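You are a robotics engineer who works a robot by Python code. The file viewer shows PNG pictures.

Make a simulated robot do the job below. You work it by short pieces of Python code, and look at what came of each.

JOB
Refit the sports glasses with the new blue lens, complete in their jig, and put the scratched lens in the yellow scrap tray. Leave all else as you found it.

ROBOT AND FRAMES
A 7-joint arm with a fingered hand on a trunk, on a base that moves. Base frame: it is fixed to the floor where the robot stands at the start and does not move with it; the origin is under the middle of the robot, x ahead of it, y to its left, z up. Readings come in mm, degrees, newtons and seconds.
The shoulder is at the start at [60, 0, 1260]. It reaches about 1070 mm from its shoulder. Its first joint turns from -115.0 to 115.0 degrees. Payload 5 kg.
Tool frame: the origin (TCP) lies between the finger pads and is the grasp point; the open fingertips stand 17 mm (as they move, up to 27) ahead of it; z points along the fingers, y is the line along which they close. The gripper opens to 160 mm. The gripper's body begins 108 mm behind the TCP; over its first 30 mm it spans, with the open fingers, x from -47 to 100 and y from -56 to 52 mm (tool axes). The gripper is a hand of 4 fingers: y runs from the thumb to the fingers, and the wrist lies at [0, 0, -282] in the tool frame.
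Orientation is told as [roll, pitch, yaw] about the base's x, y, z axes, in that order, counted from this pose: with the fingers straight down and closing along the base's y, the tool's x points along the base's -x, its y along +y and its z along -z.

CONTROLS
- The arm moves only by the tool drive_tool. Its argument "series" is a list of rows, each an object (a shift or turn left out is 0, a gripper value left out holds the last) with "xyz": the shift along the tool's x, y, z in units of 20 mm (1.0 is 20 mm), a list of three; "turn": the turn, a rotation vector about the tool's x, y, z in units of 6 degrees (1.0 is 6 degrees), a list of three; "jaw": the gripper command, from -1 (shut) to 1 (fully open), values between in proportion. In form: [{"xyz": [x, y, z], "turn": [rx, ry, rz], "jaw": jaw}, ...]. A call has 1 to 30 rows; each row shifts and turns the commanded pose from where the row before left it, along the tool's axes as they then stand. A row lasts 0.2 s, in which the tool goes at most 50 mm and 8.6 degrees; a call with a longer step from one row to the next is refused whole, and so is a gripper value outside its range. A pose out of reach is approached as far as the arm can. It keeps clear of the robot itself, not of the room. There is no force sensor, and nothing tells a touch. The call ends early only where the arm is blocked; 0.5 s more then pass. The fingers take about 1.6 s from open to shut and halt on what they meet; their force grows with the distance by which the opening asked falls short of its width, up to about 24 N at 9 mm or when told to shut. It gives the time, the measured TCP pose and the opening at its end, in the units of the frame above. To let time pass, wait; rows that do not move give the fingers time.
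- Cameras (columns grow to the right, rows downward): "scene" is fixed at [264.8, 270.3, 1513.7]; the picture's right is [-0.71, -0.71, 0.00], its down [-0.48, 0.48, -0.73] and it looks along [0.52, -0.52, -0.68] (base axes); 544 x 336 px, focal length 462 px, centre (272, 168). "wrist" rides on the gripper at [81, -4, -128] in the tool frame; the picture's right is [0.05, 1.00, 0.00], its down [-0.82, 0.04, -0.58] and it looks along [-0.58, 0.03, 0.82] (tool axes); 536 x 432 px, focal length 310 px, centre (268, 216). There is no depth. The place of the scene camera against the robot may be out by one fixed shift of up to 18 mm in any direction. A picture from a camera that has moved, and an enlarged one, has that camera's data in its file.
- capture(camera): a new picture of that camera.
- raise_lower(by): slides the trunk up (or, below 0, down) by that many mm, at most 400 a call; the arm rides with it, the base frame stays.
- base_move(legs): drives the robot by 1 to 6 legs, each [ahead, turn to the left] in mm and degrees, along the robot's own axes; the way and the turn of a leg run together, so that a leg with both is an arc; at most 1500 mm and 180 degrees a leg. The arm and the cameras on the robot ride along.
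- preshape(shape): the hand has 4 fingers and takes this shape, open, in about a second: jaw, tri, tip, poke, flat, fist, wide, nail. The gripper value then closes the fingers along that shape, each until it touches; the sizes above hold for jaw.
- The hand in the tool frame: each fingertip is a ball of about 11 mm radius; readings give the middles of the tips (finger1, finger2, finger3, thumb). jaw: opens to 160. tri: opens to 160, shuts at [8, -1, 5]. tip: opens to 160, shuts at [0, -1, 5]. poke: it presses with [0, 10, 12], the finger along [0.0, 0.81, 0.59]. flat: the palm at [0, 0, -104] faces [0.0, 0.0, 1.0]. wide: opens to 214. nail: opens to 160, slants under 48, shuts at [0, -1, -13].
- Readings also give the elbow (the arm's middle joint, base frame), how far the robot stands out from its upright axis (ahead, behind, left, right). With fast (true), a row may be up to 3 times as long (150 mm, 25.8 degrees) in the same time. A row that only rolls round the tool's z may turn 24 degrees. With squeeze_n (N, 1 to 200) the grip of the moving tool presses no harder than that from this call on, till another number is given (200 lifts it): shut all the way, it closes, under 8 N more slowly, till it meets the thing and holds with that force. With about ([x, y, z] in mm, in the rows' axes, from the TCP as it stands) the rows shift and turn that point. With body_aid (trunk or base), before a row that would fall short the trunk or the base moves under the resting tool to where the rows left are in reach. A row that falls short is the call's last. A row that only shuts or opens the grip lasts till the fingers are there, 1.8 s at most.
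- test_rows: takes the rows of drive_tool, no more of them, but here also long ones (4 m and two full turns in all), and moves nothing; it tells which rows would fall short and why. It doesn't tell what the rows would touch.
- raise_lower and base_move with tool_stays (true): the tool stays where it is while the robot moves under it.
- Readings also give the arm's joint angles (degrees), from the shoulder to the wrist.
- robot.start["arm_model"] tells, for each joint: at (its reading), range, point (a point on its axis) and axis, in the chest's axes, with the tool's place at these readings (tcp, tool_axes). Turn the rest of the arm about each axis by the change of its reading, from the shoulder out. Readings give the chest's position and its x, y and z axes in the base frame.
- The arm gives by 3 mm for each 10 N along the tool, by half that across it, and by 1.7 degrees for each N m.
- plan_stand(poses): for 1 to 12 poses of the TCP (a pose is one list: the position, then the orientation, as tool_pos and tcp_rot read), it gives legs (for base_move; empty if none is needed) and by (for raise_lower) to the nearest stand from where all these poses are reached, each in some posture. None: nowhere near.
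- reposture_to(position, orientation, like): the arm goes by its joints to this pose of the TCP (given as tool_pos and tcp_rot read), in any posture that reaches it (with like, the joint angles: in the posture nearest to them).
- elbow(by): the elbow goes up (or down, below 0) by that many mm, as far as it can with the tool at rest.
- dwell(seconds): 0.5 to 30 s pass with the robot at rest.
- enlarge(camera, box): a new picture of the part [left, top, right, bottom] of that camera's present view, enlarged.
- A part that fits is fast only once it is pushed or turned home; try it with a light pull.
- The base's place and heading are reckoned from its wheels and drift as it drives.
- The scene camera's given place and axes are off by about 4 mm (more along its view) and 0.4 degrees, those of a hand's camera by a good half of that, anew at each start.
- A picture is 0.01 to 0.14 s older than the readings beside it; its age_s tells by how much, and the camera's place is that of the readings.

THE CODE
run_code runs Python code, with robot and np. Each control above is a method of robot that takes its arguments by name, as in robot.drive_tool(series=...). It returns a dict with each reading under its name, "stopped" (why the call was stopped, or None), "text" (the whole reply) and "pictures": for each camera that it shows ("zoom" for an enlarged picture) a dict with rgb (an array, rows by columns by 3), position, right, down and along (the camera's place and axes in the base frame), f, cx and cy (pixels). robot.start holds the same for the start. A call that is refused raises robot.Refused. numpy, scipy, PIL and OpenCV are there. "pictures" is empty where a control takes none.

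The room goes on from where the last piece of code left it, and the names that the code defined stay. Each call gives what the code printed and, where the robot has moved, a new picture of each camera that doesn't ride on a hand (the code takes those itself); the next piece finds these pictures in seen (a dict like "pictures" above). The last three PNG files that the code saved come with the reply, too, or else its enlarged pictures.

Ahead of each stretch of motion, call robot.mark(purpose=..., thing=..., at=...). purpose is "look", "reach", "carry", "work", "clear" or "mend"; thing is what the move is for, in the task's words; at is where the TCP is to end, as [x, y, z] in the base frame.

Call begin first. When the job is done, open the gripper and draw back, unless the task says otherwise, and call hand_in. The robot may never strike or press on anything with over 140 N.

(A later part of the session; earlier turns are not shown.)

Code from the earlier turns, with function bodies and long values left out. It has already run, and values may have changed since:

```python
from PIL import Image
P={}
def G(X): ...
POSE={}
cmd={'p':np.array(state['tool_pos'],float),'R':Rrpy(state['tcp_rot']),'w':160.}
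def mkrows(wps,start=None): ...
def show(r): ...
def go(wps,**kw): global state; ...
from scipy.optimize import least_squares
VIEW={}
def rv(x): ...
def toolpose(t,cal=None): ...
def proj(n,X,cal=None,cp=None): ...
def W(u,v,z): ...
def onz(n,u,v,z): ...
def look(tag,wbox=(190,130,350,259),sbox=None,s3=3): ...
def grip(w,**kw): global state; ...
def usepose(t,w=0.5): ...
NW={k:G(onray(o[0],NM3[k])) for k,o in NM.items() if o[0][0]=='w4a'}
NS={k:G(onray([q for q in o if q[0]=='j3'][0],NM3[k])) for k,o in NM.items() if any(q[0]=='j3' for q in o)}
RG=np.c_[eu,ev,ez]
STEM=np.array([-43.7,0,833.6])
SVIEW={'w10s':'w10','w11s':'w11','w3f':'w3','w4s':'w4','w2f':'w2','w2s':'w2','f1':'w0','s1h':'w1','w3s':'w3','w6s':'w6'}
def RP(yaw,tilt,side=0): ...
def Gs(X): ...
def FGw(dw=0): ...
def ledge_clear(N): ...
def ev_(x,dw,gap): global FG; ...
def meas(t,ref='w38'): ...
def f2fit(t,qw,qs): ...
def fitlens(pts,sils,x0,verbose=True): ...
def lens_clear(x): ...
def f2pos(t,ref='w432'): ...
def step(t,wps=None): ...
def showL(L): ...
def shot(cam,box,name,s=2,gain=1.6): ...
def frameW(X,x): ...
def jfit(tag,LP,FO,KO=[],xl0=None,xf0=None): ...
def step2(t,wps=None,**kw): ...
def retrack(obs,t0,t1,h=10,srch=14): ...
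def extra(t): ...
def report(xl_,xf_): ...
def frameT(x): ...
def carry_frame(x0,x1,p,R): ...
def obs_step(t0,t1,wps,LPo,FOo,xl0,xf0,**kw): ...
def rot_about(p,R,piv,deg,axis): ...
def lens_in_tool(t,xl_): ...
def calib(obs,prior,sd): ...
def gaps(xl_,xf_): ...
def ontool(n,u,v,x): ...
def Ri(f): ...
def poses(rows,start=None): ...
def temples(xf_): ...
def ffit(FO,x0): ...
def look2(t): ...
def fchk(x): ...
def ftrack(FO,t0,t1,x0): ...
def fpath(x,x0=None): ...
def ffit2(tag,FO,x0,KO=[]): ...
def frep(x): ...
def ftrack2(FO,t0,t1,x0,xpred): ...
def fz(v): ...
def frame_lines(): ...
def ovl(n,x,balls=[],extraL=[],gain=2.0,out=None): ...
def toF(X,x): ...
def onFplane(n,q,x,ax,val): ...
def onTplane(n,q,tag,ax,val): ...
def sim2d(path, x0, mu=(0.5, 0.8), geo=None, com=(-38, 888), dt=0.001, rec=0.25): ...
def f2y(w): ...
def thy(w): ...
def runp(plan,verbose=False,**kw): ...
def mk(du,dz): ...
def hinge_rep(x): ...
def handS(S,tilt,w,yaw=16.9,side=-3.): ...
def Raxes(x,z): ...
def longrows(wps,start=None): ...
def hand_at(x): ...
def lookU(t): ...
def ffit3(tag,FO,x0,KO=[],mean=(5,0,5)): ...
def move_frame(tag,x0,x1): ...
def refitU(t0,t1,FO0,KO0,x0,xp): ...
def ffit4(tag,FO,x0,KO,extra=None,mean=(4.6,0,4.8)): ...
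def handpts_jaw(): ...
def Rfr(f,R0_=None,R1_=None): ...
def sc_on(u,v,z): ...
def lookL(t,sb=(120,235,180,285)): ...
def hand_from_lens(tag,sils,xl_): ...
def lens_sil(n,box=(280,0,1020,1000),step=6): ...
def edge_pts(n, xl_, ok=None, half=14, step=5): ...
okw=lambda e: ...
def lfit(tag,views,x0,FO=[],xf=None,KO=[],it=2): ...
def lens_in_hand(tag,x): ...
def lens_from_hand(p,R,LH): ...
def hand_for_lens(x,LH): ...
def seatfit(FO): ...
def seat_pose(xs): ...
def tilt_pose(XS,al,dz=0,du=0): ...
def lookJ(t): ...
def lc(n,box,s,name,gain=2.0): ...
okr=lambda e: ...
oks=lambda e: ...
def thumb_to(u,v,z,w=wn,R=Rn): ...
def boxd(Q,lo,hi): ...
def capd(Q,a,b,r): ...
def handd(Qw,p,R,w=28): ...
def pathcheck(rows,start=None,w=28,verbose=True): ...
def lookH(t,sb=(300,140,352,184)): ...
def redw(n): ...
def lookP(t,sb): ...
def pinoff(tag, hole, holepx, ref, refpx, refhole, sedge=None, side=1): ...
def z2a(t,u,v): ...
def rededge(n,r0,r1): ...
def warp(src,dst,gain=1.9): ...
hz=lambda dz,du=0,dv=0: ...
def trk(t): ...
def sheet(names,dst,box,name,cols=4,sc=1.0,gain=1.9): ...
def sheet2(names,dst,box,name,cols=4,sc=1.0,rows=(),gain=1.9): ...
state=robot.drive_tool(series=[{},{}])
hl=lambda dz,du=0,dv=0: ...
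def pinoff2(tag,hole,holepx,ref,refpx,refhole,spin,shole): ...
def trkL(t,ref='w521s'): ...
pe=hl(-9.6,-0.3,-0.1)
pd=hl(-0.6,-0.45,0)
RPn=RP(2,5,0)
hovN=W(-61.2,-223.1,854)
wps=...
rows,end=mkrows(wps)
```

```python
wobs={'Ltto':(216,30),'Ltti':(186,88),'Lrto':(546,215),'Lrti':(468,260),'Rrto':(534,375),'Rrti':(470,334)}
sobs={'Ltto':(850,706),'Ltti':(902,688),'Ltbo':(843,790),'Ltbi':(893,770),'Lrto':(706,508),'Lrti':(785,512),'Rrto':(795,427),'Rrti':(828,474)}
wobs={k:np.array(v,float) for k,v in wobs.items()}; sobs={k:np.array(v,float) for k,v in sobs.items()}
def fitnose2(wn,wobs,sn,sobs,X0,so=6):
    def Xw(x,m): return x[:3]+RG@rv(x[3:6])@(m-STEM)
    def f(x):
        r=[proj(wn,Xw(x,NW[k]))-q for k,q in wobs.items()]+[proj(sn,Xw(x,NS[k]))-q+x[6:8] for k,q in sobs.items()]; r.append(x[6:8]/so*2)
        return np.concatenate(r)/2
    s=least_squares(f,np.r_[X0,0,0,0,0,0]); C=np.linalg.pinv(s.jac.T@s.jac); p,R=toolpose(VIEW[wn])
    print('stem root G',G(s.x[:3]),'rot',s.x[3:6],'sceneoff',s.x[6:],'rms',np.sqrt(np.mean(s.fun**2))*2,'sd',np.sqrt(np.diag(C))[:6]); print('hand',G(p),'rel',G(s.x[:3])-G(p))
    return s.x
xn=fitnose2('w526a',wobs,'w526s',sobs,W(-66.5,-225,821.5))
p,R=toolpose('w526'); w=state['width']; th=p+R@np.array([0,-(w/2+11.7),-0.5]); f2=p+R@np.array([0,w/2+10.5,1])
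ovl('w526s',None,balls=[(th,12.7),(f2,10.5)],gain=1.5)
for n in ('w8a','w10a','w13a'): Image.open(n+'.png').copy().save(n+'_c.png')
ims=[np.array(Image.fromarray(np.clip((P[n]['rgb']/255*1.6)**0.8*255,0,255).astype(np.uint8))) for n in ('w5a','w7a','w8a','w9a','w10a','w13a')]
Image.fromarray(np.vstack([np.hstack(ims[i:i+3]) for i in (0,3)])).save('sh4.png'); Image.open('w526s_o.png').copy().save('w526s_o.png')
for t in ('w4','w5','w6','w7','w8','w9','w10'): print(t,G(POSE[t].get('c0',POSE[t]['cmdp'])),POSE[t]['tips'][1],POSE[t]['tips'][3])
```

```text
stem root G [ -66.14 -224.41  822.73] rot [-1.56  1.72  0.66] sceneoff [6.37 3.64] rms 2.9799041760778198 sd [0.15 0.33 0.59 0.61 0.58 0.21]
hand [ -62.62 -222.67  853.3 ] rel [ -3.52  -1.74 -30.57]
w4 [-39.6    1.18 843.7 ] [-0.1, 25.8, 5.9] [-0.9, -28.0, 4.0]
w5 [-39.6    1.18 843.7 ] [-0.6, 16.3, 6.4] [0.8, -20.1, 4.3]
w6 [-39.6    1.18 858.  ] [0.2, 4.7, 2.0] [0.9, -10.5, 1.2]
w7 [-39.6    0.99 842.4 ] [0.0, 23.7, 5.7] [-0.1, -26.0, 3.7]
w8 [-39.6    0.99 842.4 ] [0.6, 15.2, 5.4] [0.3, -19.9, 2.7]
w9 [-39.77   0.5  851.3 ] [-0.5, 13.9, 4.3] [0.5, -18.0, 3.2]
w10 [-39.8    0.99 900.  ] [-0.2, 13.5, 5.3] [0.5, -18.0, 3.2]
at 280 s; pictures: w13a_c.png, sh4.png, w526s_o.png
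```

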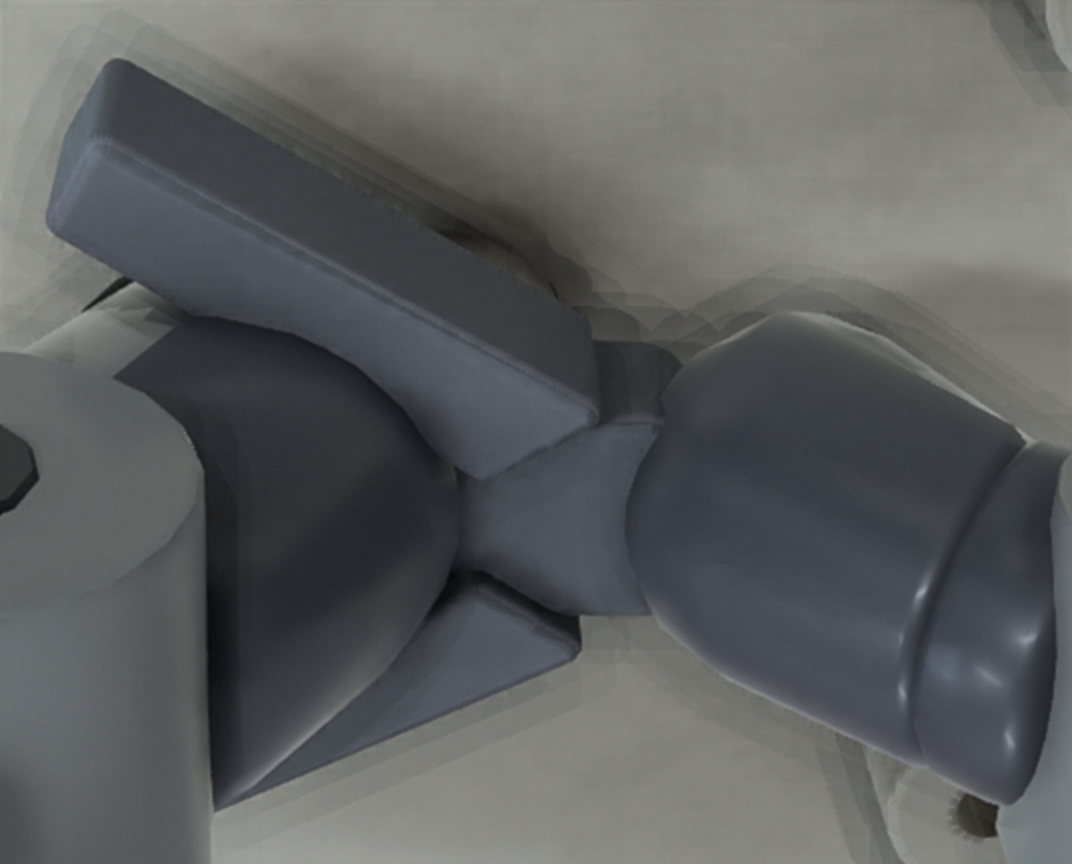

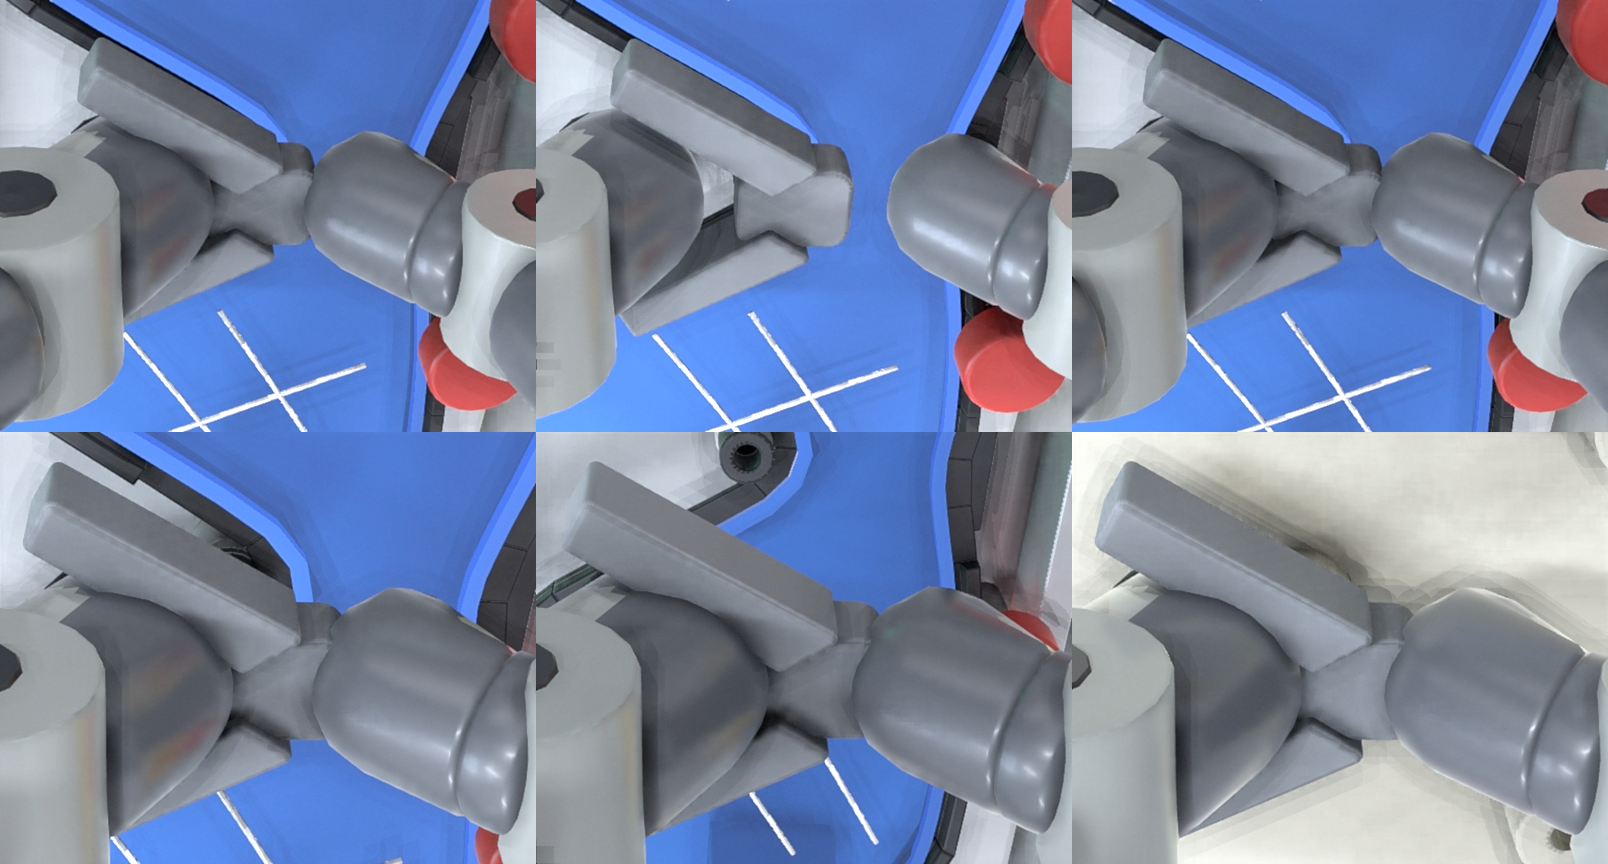

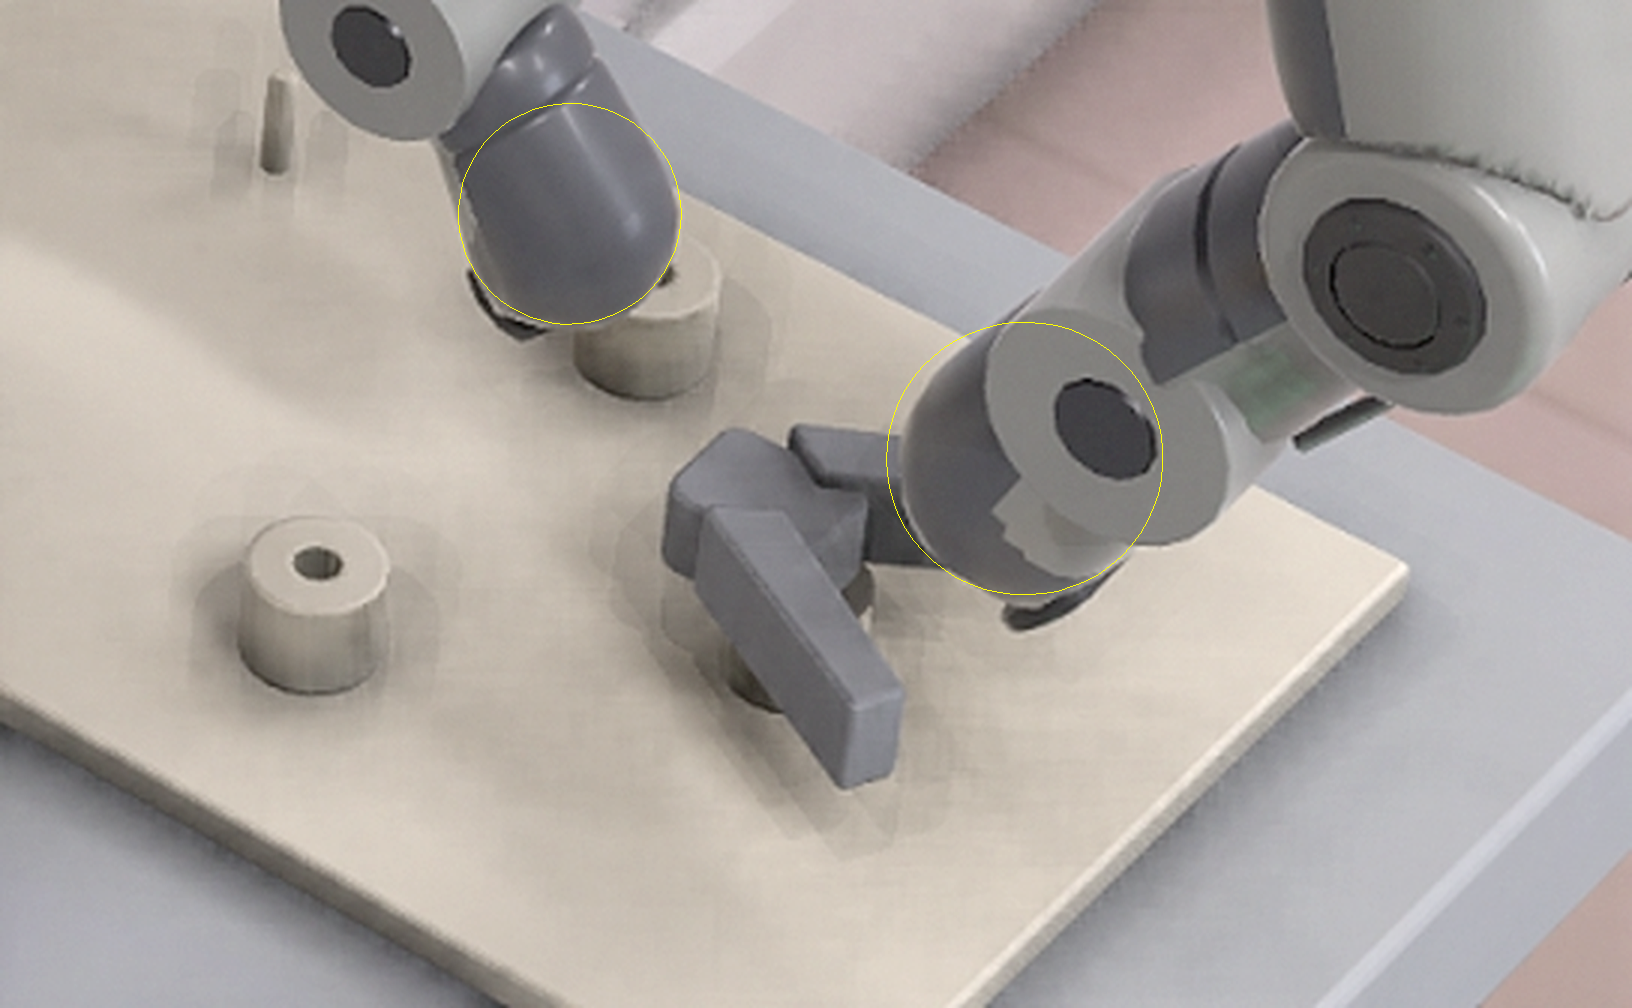

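```python
def f(x):
    X=W(-66.5,-224.9,x[0]); return np.concatenate([proj('w526s',X+RG@rv(x[1:4])@(NS[k]-STEM))-q for k,q in sobs.items()]+[x[1:3]*1.5])
s=least_squares(f,[821,0,0,0]); print(s.x,np.sqrt(np.mean(s.fun**2)))
def fitw(wn,wobs,X0):
    def f(x): return np.concatenate([proj(wn,x[:3]+RG@rv(x[3:6])@(NW[k]-STEM))-np.array(q,float) for k,q in wobs.items()]+[x[3:5]*1.0])
    s=least_squares(f,np.r_[X0,0,0,0]); p,R=toolpose(VIEW[wn]); print(wn,'root',G(s.x[:3]),'rot',s.x[3:],'rel',G(s.x[:3])-G(p),'rms',np.sqrt(np.mean(s.fun**2))); return s.x
fitw('w526a',wobs,W(-66.5,-225,821.5))
fitw('w13a',{'Ltto':(100,140),'Ltti':(48,222),'Ltbo':(120,58),'Lrto':(597,415),'Lrti':(482,479),'Rrto':(580,650),'Rrti':(480,578)},W(-66.5,-225,821.5))
Image.fromarray(np.clip((np.array(Image.open('w7a.png').convert('RGB'))/255*1.6)**0.8*255,0,255).astype(np.uint8)).save('w7a_c.png')
Image.fromarray(np.clip((np.array(Image.open('w526a.png').convert('RGB'))/255*1.8)**0.8*255,0,255).astype(np.uint8)).save('w526a_c.png')
```

```text
[822.05  -1.     1.38   0.74] 3.1347209184097515
w526a root [ -65.63 -224.67  822.06] rot [-1.22 -0.57  1.13] rel [ -3.01  -2.   -31.24] rms 2.513560944287025
w13a root [ -65.81 -223.94  823.96] rot [-0.57 -3.65  1.18] rel [-4.62 -0.88 -8.28] rms 2.473437275298362
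at 280 s; pictures: w7a_c.png, w526a_c.png
```

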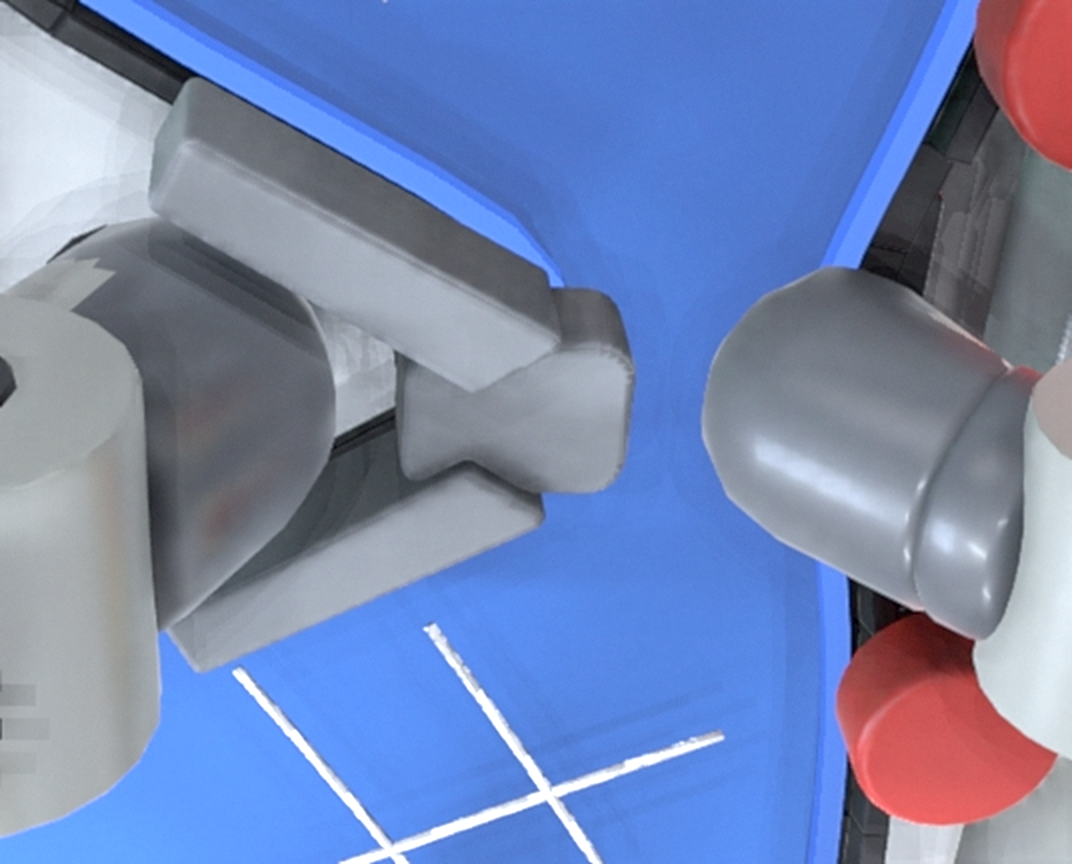

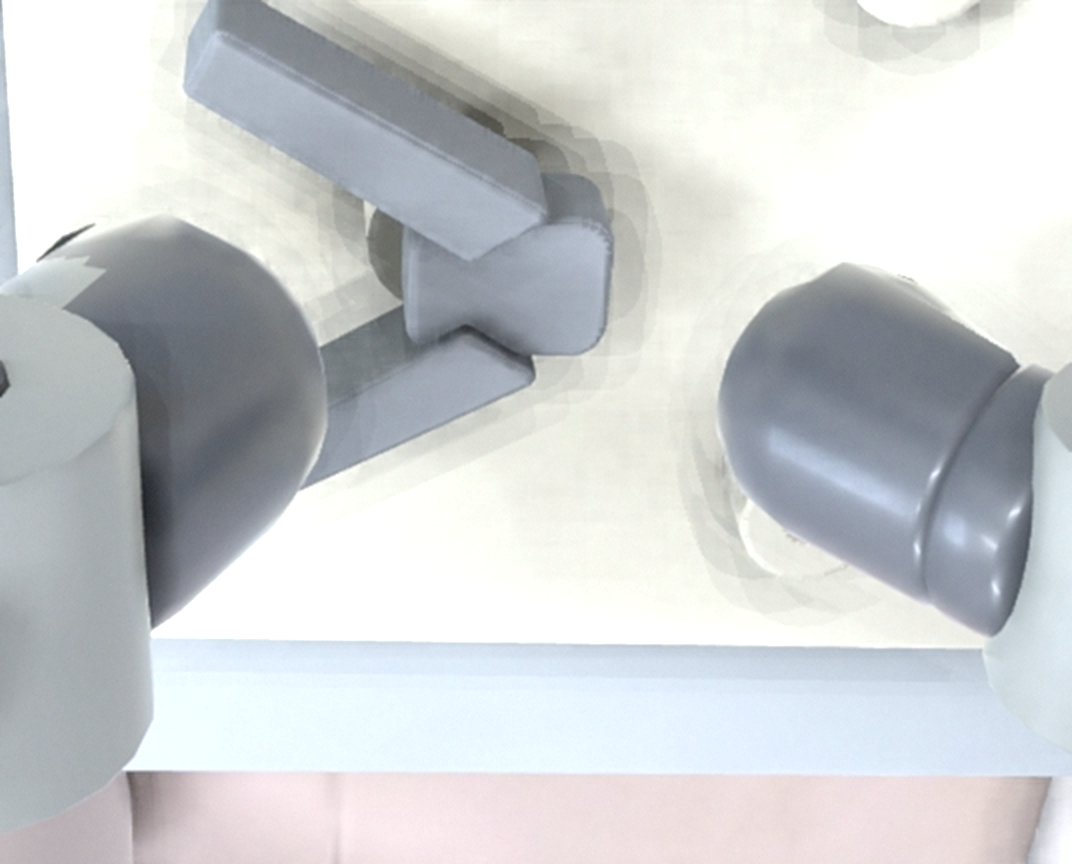

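```python
x7=fitw('w7a',{'Ltto':(190,142),'Ltti':(151,207),'Ltbo':(190,78),'Lrto':(558,340),'Lrti':(473,390),'Rrto':(543,517),'Rrti':(470,466),'Rtto':(200,671)},W(-43.7,0,833.6))
x26=fitw('w526a',wobs,W(-66.5,-225,821.5))
BT=np.array([-39.5,0,843.5])
for x,t in ((x7,'w7'),(x26,'w526')):
    X=x[:3]+RG@rv(x[3:6])@(BT-STEM); p,R=toolpose(t); print(t,'block top',G(X),'tool',R.T@(X-p),'px',proj(t+'a',X))
X=x26[:3]+RG@rv(x26[3:6])@(BT-STEM); p,R=toolpose('w526')
want=X-R@np.array([0,0.4,0.9]); dl=want-p; print(RG.T@dl,G(cmd['p']+dl))
```

```text
w7a root [-44.29   0.2  833.62] rot [-0.19  0.86 -0.15] rel [-4.69 -0.79 -8.78] rms 1.5787034352068459
w526a root [ -65.63 -224.67  822.06] rot [-1.22 -0.57  1.13] rel [ -3.01  -2.   -31.24] rms 2.513560944287025
w7 block top [-39.94   0.22 843.46] tool [-0.76 -0.27 -1.09] px [514.15 424.6 ]
w526 block top [ -61.53 -224.38  832.  ] tool [-1.74 -0.83 21.31] px [507.48 293.18]
[  0.62  -1.72 -20.44] [ -60.58 -224.82  833.56]
at 280 s; pictures: none, as the robot has not moved
```

```python
pg3=W(-60.7,-224.6,833.5)
robot.mark(purpose='reach',thing='nose piece',at=[float(a) for a in pg3])
go([(pg3+[0,0,4],None,None,8.5),(pg3,None,25,4)])
look('w527',wbox=(190,130,350,259)); usepose('w527')
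shot('scene',(318,146,362,190),'w527s',3,gain=1.5); SVIEW['w527s']='w527'
def br(n,g=1.7): Image.fromarray(np.clip((np.array(Image.open(n+'.png').convert('RGB'))/255*g)**0.8*255,0,255).astype(np.uint8)).save(n+'_c.png')
br('w527a')
```

```text
t 280.9 stopped None pos [ 692.1 -373.2  832.6] rot [5.0, 0.0, -83.0] w 23.7 | err [-0.74, -1.24, -0.9] [-0.0, 0.0, 0.0]
  tips [[29.4, 121.0, -12.2], [0.6, 22.0, 6.7], [-30.5, 122.8, -12.4], [0.3, -24.9, 4.4]] 
  q [52.6, 58.6, 15.5, 93.5, -28.5, 31.6, -41.6] chest [174.6, -0.7, 1261.1]
w527a (432, 536, 3) 1039.8 261.3 288.0
w527s (336, 544, 3) 3524.8 -247.3 168.0
at 281 s; pictures: scene, w527s.png, w527s_e.png, w527a_c.png
```

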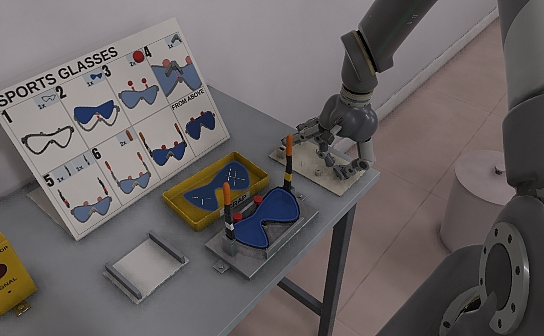

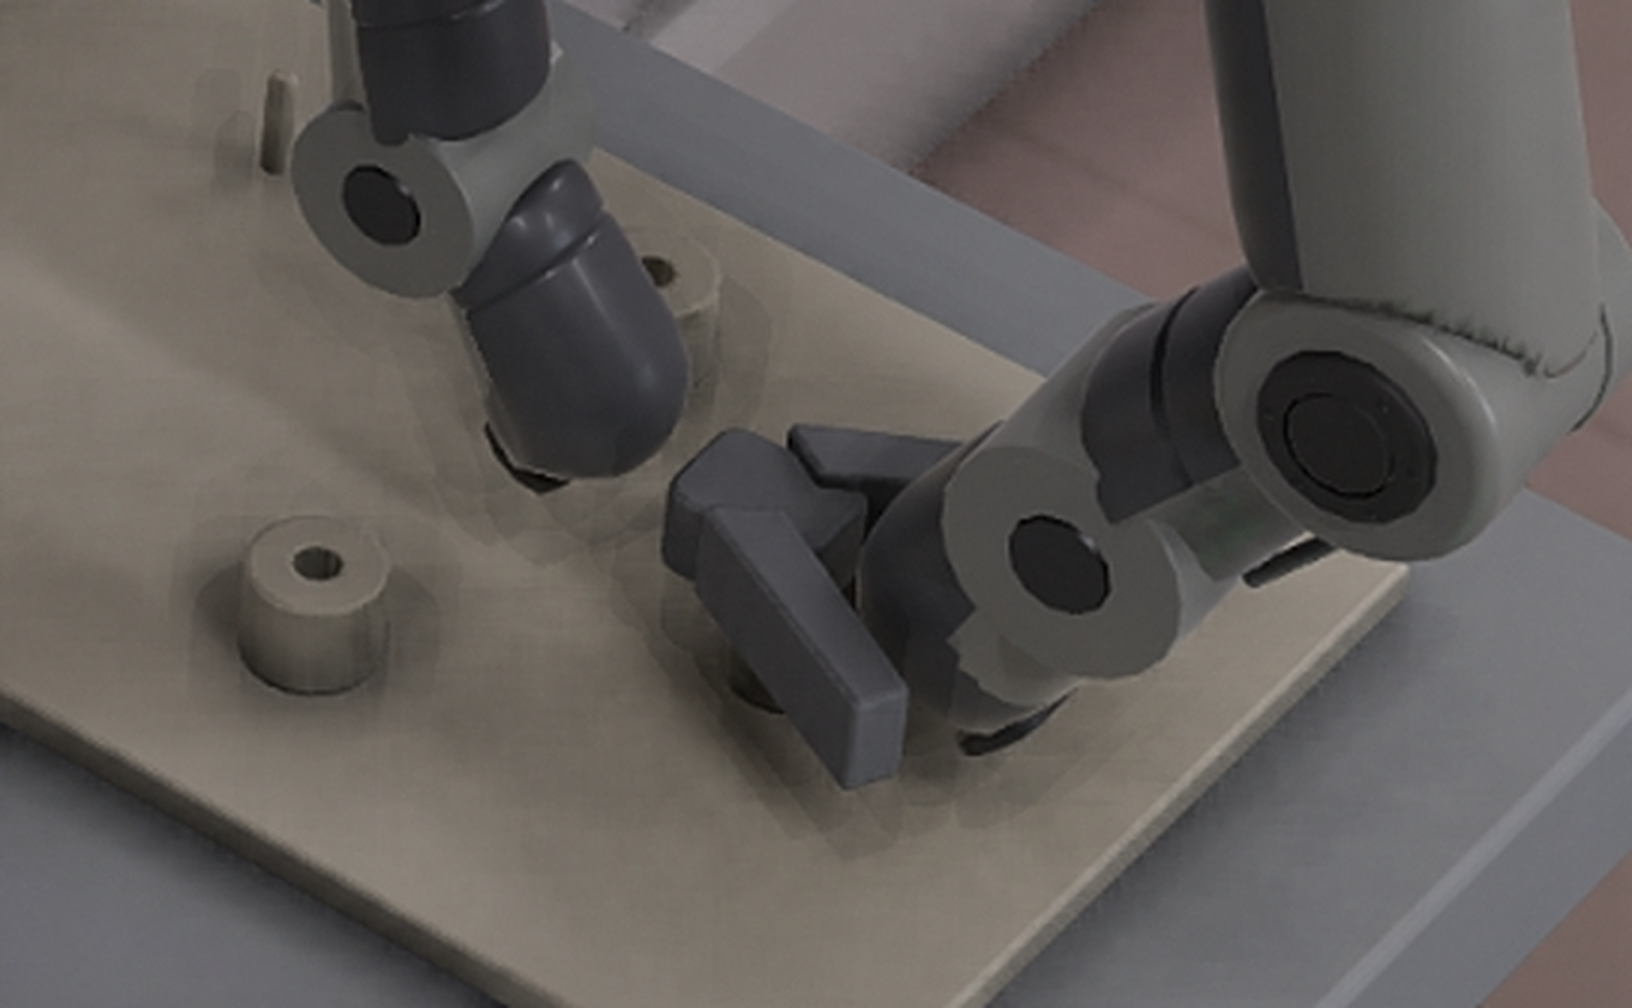

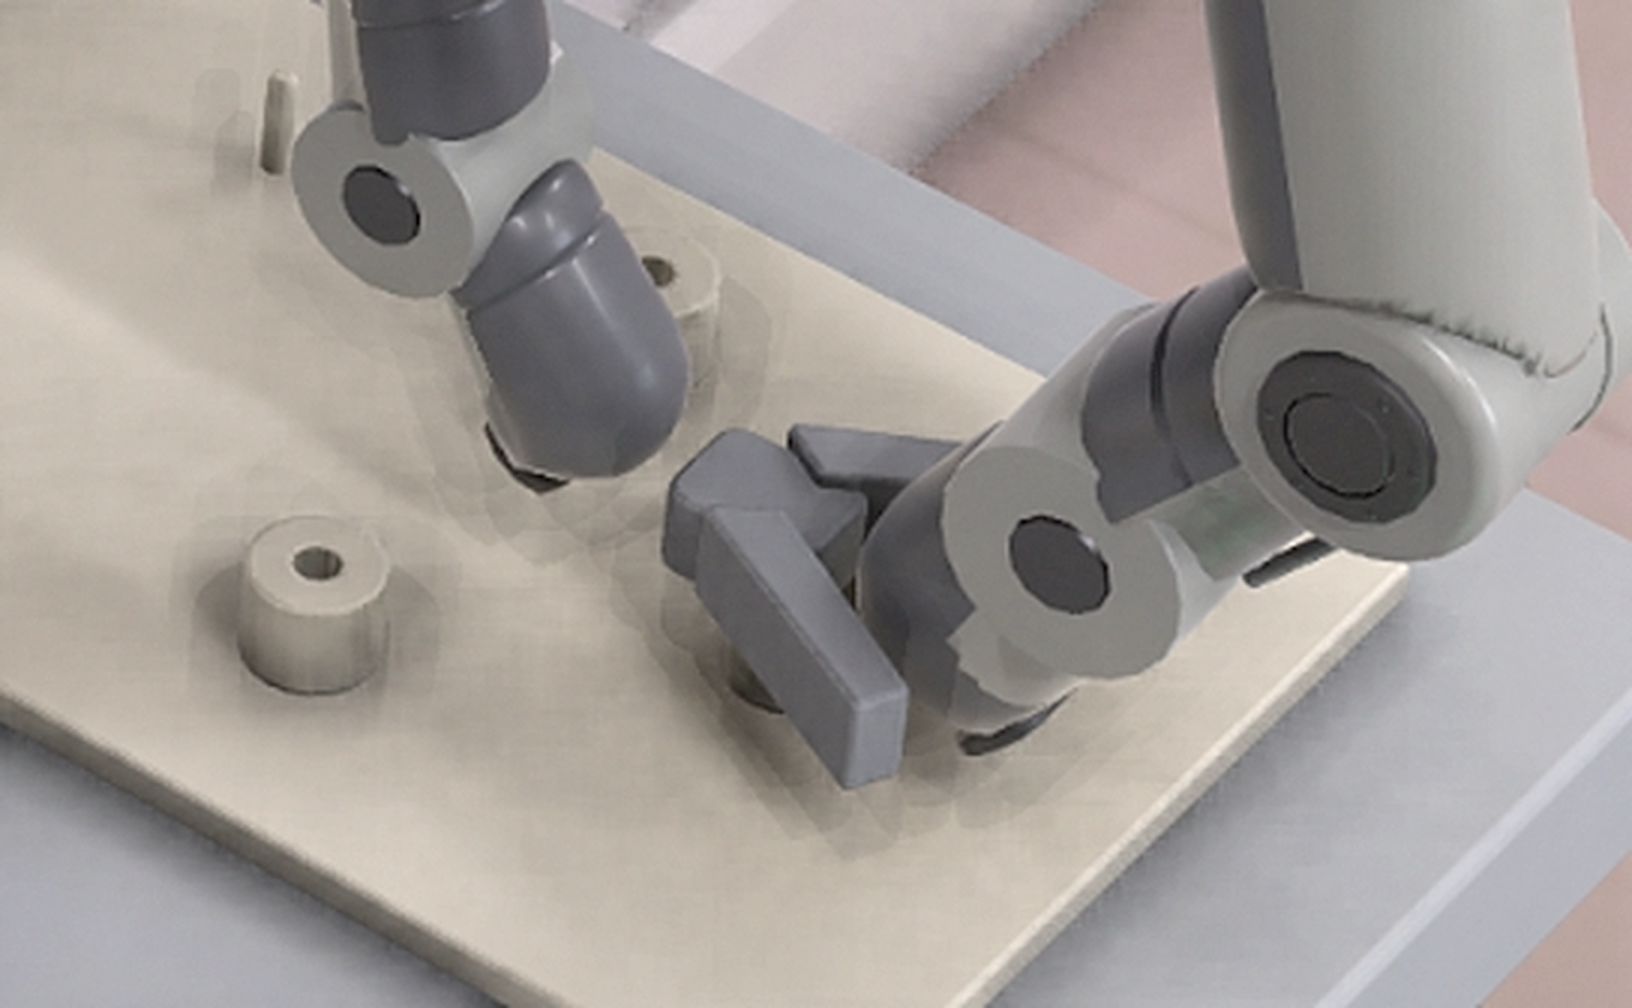

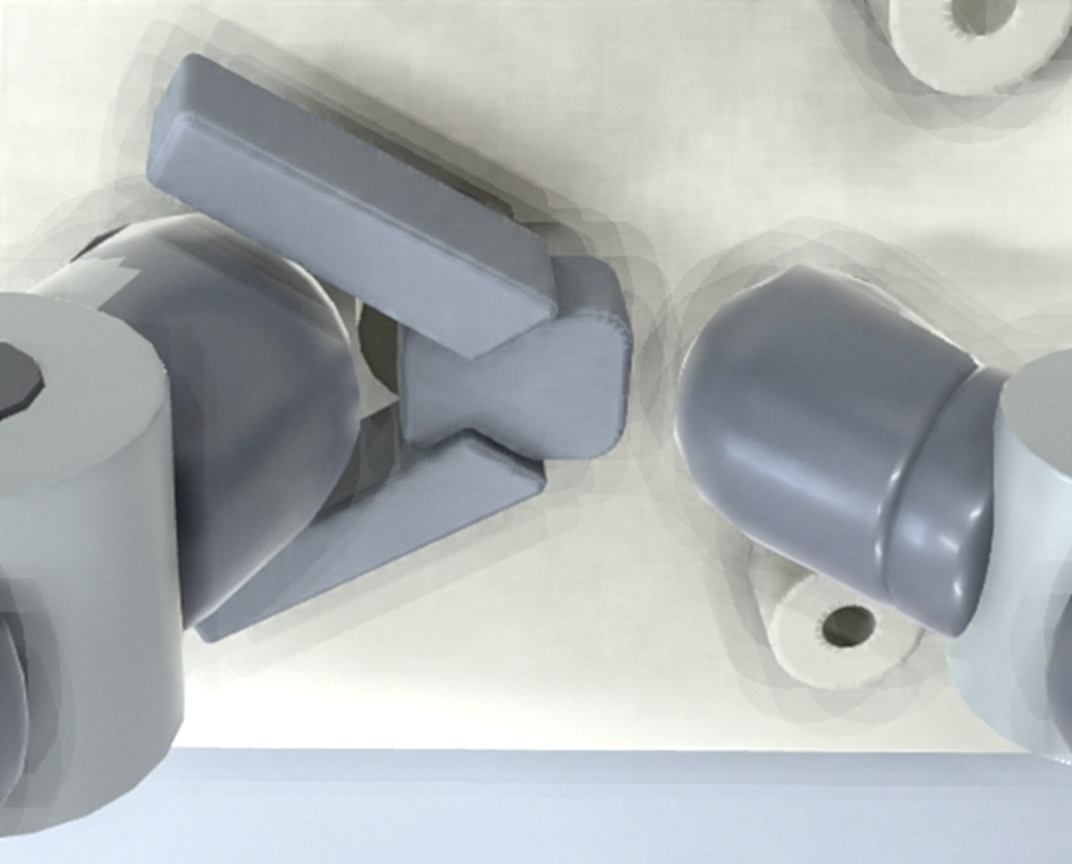

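```python
x27=fitw('w527a',{'Ltto':(186,115),'Ltti':(148,176),'Ltbo':(191,54),'Lrto':(556,309),'Lrti':(474,358),'Rrto':(544,482),'Rrti':(471,433),'Rtto':(210,643)},W(-66,-224.7,822))
X=x27[:3]+RG@rv(x27[3:6])@(BT-STEM); p,R=toolpose('w527'); bt=R.T@(X-p); print('block top in tool',bt)
assert abs(bt[0])<1.5 and -0.5<bt[2]<2.0
grip(0,squeeze_n=10); state=robot.drive_tool(series=[{},{}]); show(state)
look('w528',wbox=(190,130,350,259)); usepose('w528'); br('w528a')
pu=pg3+np.array([0,0,34.])
robot.mark(purpose='carry',thing='nose piece',at=[float(a) for a in pu])
go([(pg3+np.array([0,0,10.]),None,None,3.4),(pu,None,None,8)])
look('w529',wbox=(190,130,350,259)); usepose('w529')
shot('scene',(318,136,362,180),'w529s',3,gain=1.5); SVIEW['w529s']='w529'
br('w528a'); br('w529a'); Image.open('w529s_e.png').copy().save('w529s_e.png')
```

```text
w527a root [ -65.47 -225.04  821.48] rot [-0.55 -0.18  1.7 ] rel [ -4.35   0.15 -11.57] rms 1.2502208973665383
block top in tool [ 0.37 -0.31  1.64]
t 282.2 stopped None pos [ 692.2 -373.1  832.7] rot [5.0, 0.0, -83.0] w 15.0 | err [-0.64, -1.14, -0.8] [-0.0, 0.0, 0.0]
  tips [[30.5, 110.5, -4.8], [-0.2, 17.4, 5.6], [-30.1, 111.6, -4.2], [-0.7, -18.5, 3.9]] 
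  q [52.6, 58.6, 15.5, 93.5, -28.5, 31.5, -41.6] chest [174.7, -0.7, 1261.1]
t 282.9 stopped None pos [ 692.2 -373.1  832.7] rot [5.0, 0.0, -83.0] w 15.0 | err [-0.64, -1.14, -0.8] [-0.0, 0.0, 0.0]
  tips [[30.7, 95.9, 4.2], [-0.2, 17.4, 5.6], [-29.5, 97.1, 4.1], [-0.7, -18.5, 3.9]] 
  q [52.6, 58.6, 15.5, 93.5, -28.5, 31.5, -41.6] chest [174.7, -0.7, 1261.1]
w528a (432, 536, 3) 1039.8 261.3 288.0
t 284.5 stopped None pos [ 690.  -372.5  866.3] rot [5.1, -0.1, -83.0] w 15.0 | err [-2.84, -0.54, -1.2] [-0.09, -0.11, 0.0]
  tips [[30.3, 95.4, 4.0], [-0.2, 17.4, 5.6], [-29.7, 95.3, 5.1], [-0.7, -18.5, 3.9]] 
  q [53.5, 54.4, 16.5, 95.4, -28.2, 34.2, -42.9] chest [174.5, -0.6, 1261.1]
w529a (432, 536, 3) 1039.8 261.3 288.0
w529s (336, 544, 3) 3524.8 -247.3 244.4
at 284 s; pictures: scene, w528a_c.png, w529a_c.png, w529s_e.png
```

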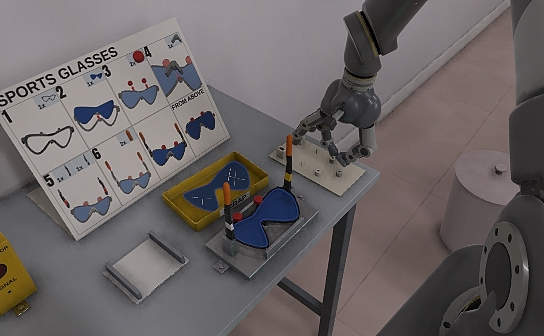

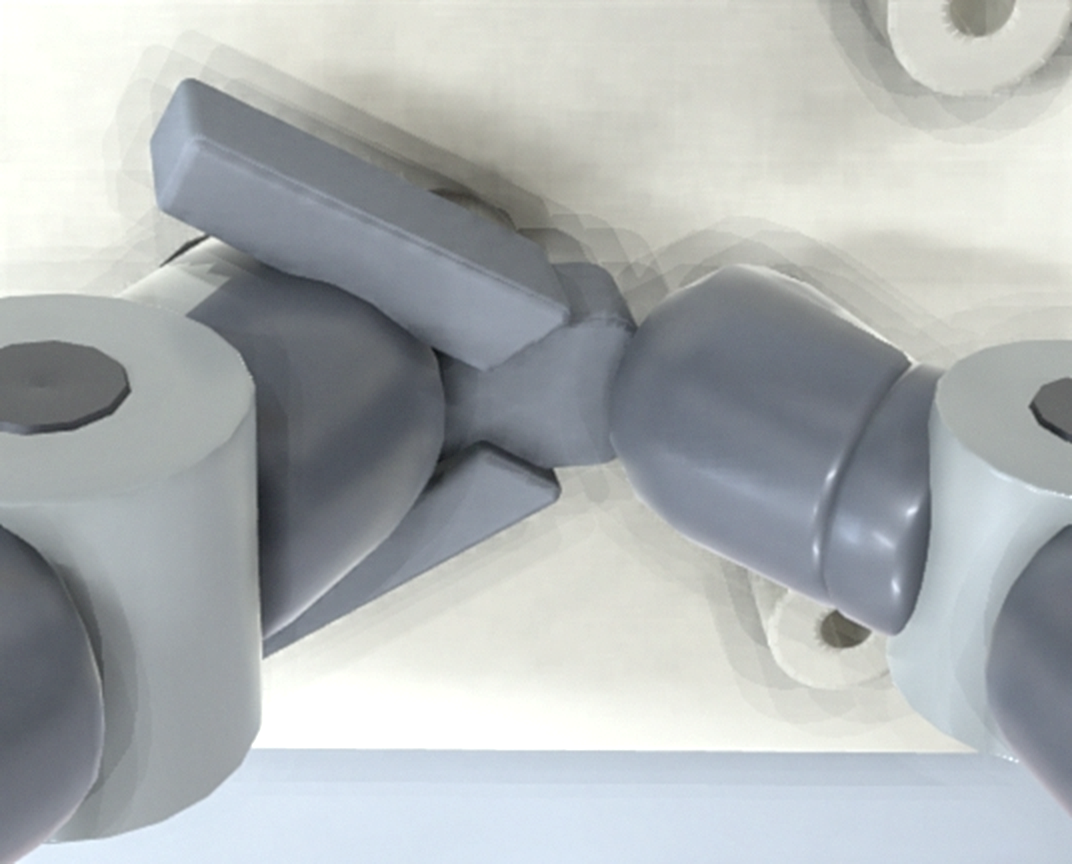

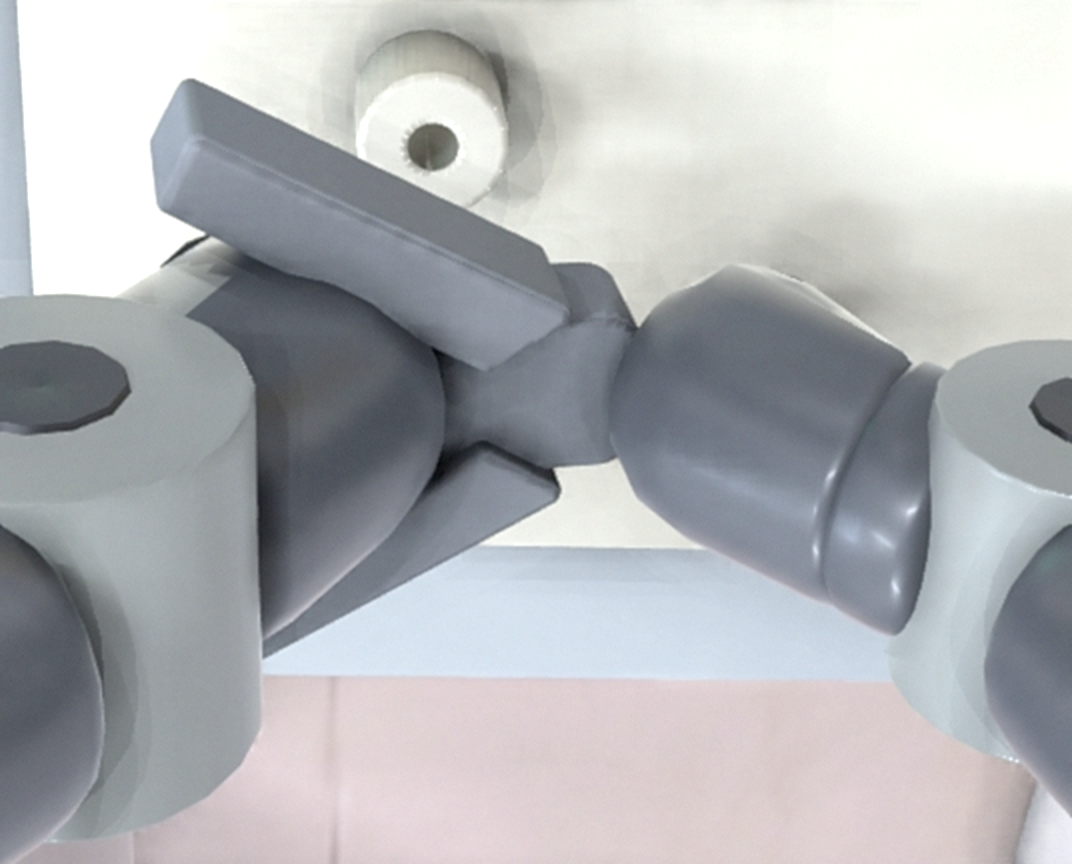

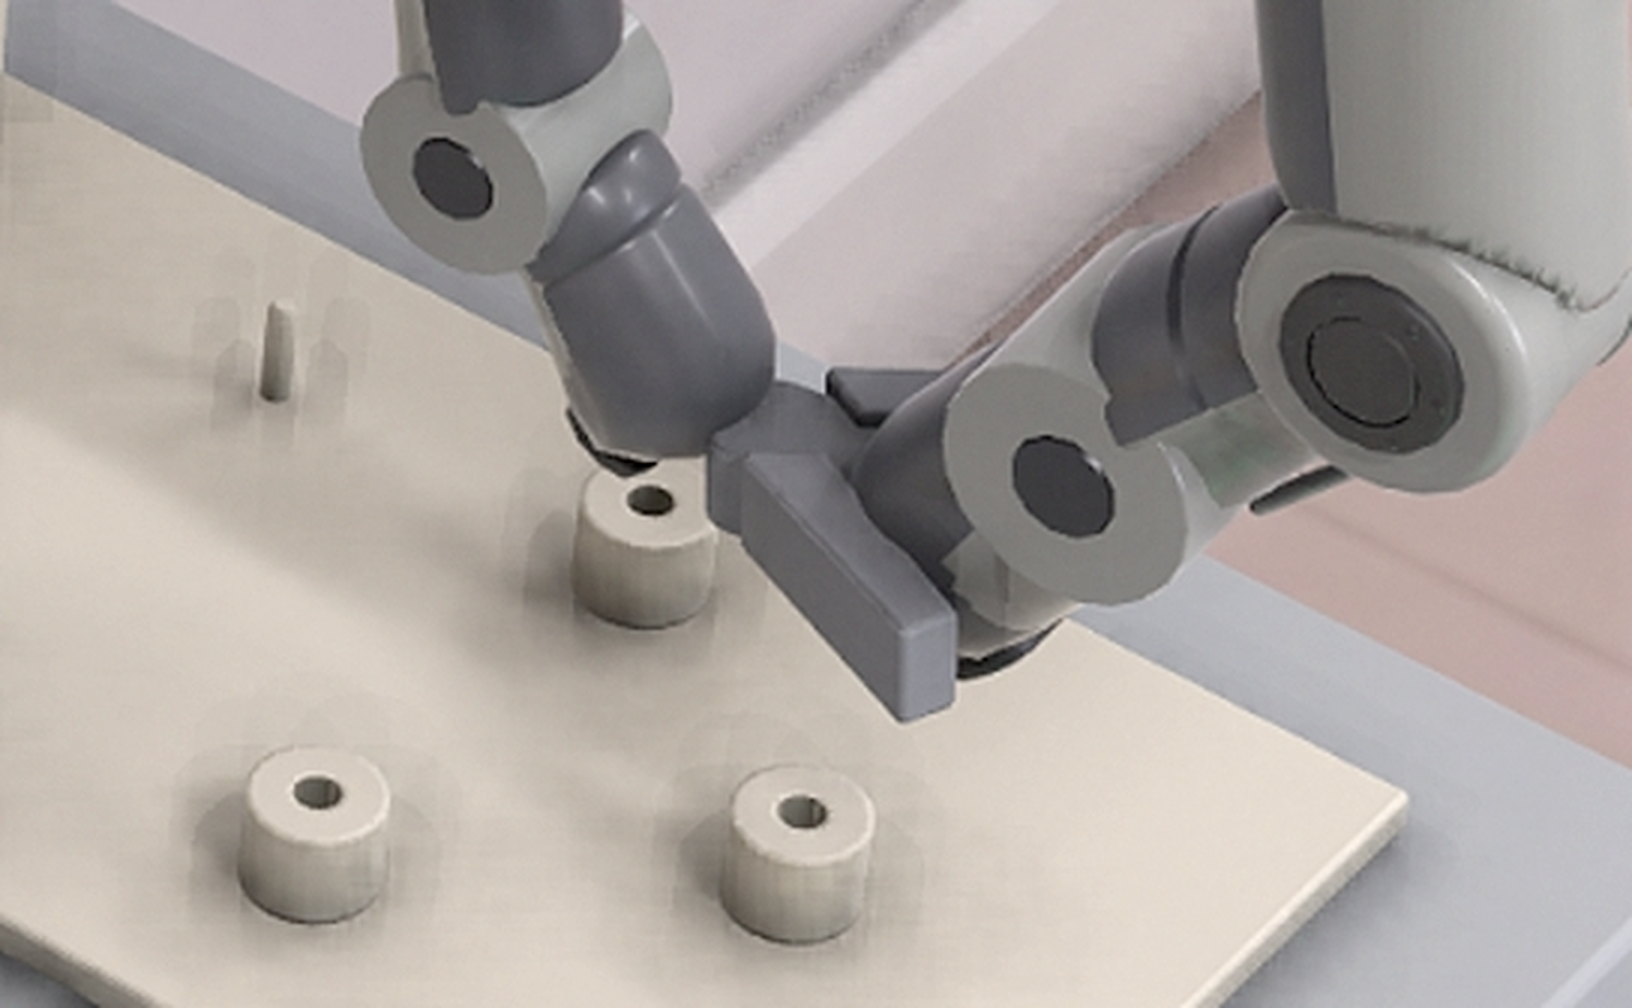

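```python
shot('wrist',(205,135,295,215),'w529z',2,gain=1.9); VIEW['w529z']='w529'
wob={'Ltto':(197,138),'Ltti':(161,207),'Ltbo':(190,78),'Lrto':(569,316),'Lrti':(487,369),'Rrto':(560,494),'Rrti':(484,446),'Lrbo':(545,249)}
sob={'Ltto':(902,631),'Ltti':(953,611),'Ltbo':(902,724),'Ltbi':(953,705),'Lrto':(750,455),'Rrto':(829,369),'Rrti':(864,414)}
wob={k:np.array(v,float) for k,v in wob.items()}; sob={k:np.array(v,float) for k,v in sob.items()}
xn29=fitnose2('w529a',wob,'w529s',sob,W(-66.5,-225,855))
x29=fitw('w529a',wob,W(-66.5,-225,855))
print('socket',G(onz('w529a',433,147,821.5)),G(onz('w529s',802,812,821.5)))
x28=fitw('w528a',wob,W(-66.5,-225,822))
```

```text
w529z (432, 536, 3) 1676.7 365.2 437.4
stem root G [ -66.52 -224.98  856.92] rot [-1.46  5.51  2.29] sceneoff [  7.39 -10.47] rms 2.684980746687807 sd [0.11 0.24 0.43 0.45 0.42 0.18]
hand [ -62.14 -224.75  866.9 ] rel [-4.38 -0.23 -9.98]
w529a root [ -66.34 -225.2   856.32] rot [-0.97  4.5   2.32] rel [ -4.2   -0.46 -10.58] rms 1.9472043185243966
socket [ -65.98 -224.49  821.5 ] [ -66.38 -225.04  821.5 ]
w528a root [ -65.28 -225.59  822.52] rot [-0.93  4.54  2.33] rel [ -4.21  -0.45 -10.58] rms 1.952407286805631
at 284 s; pictures: w529z.png, w529z_e.png
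```

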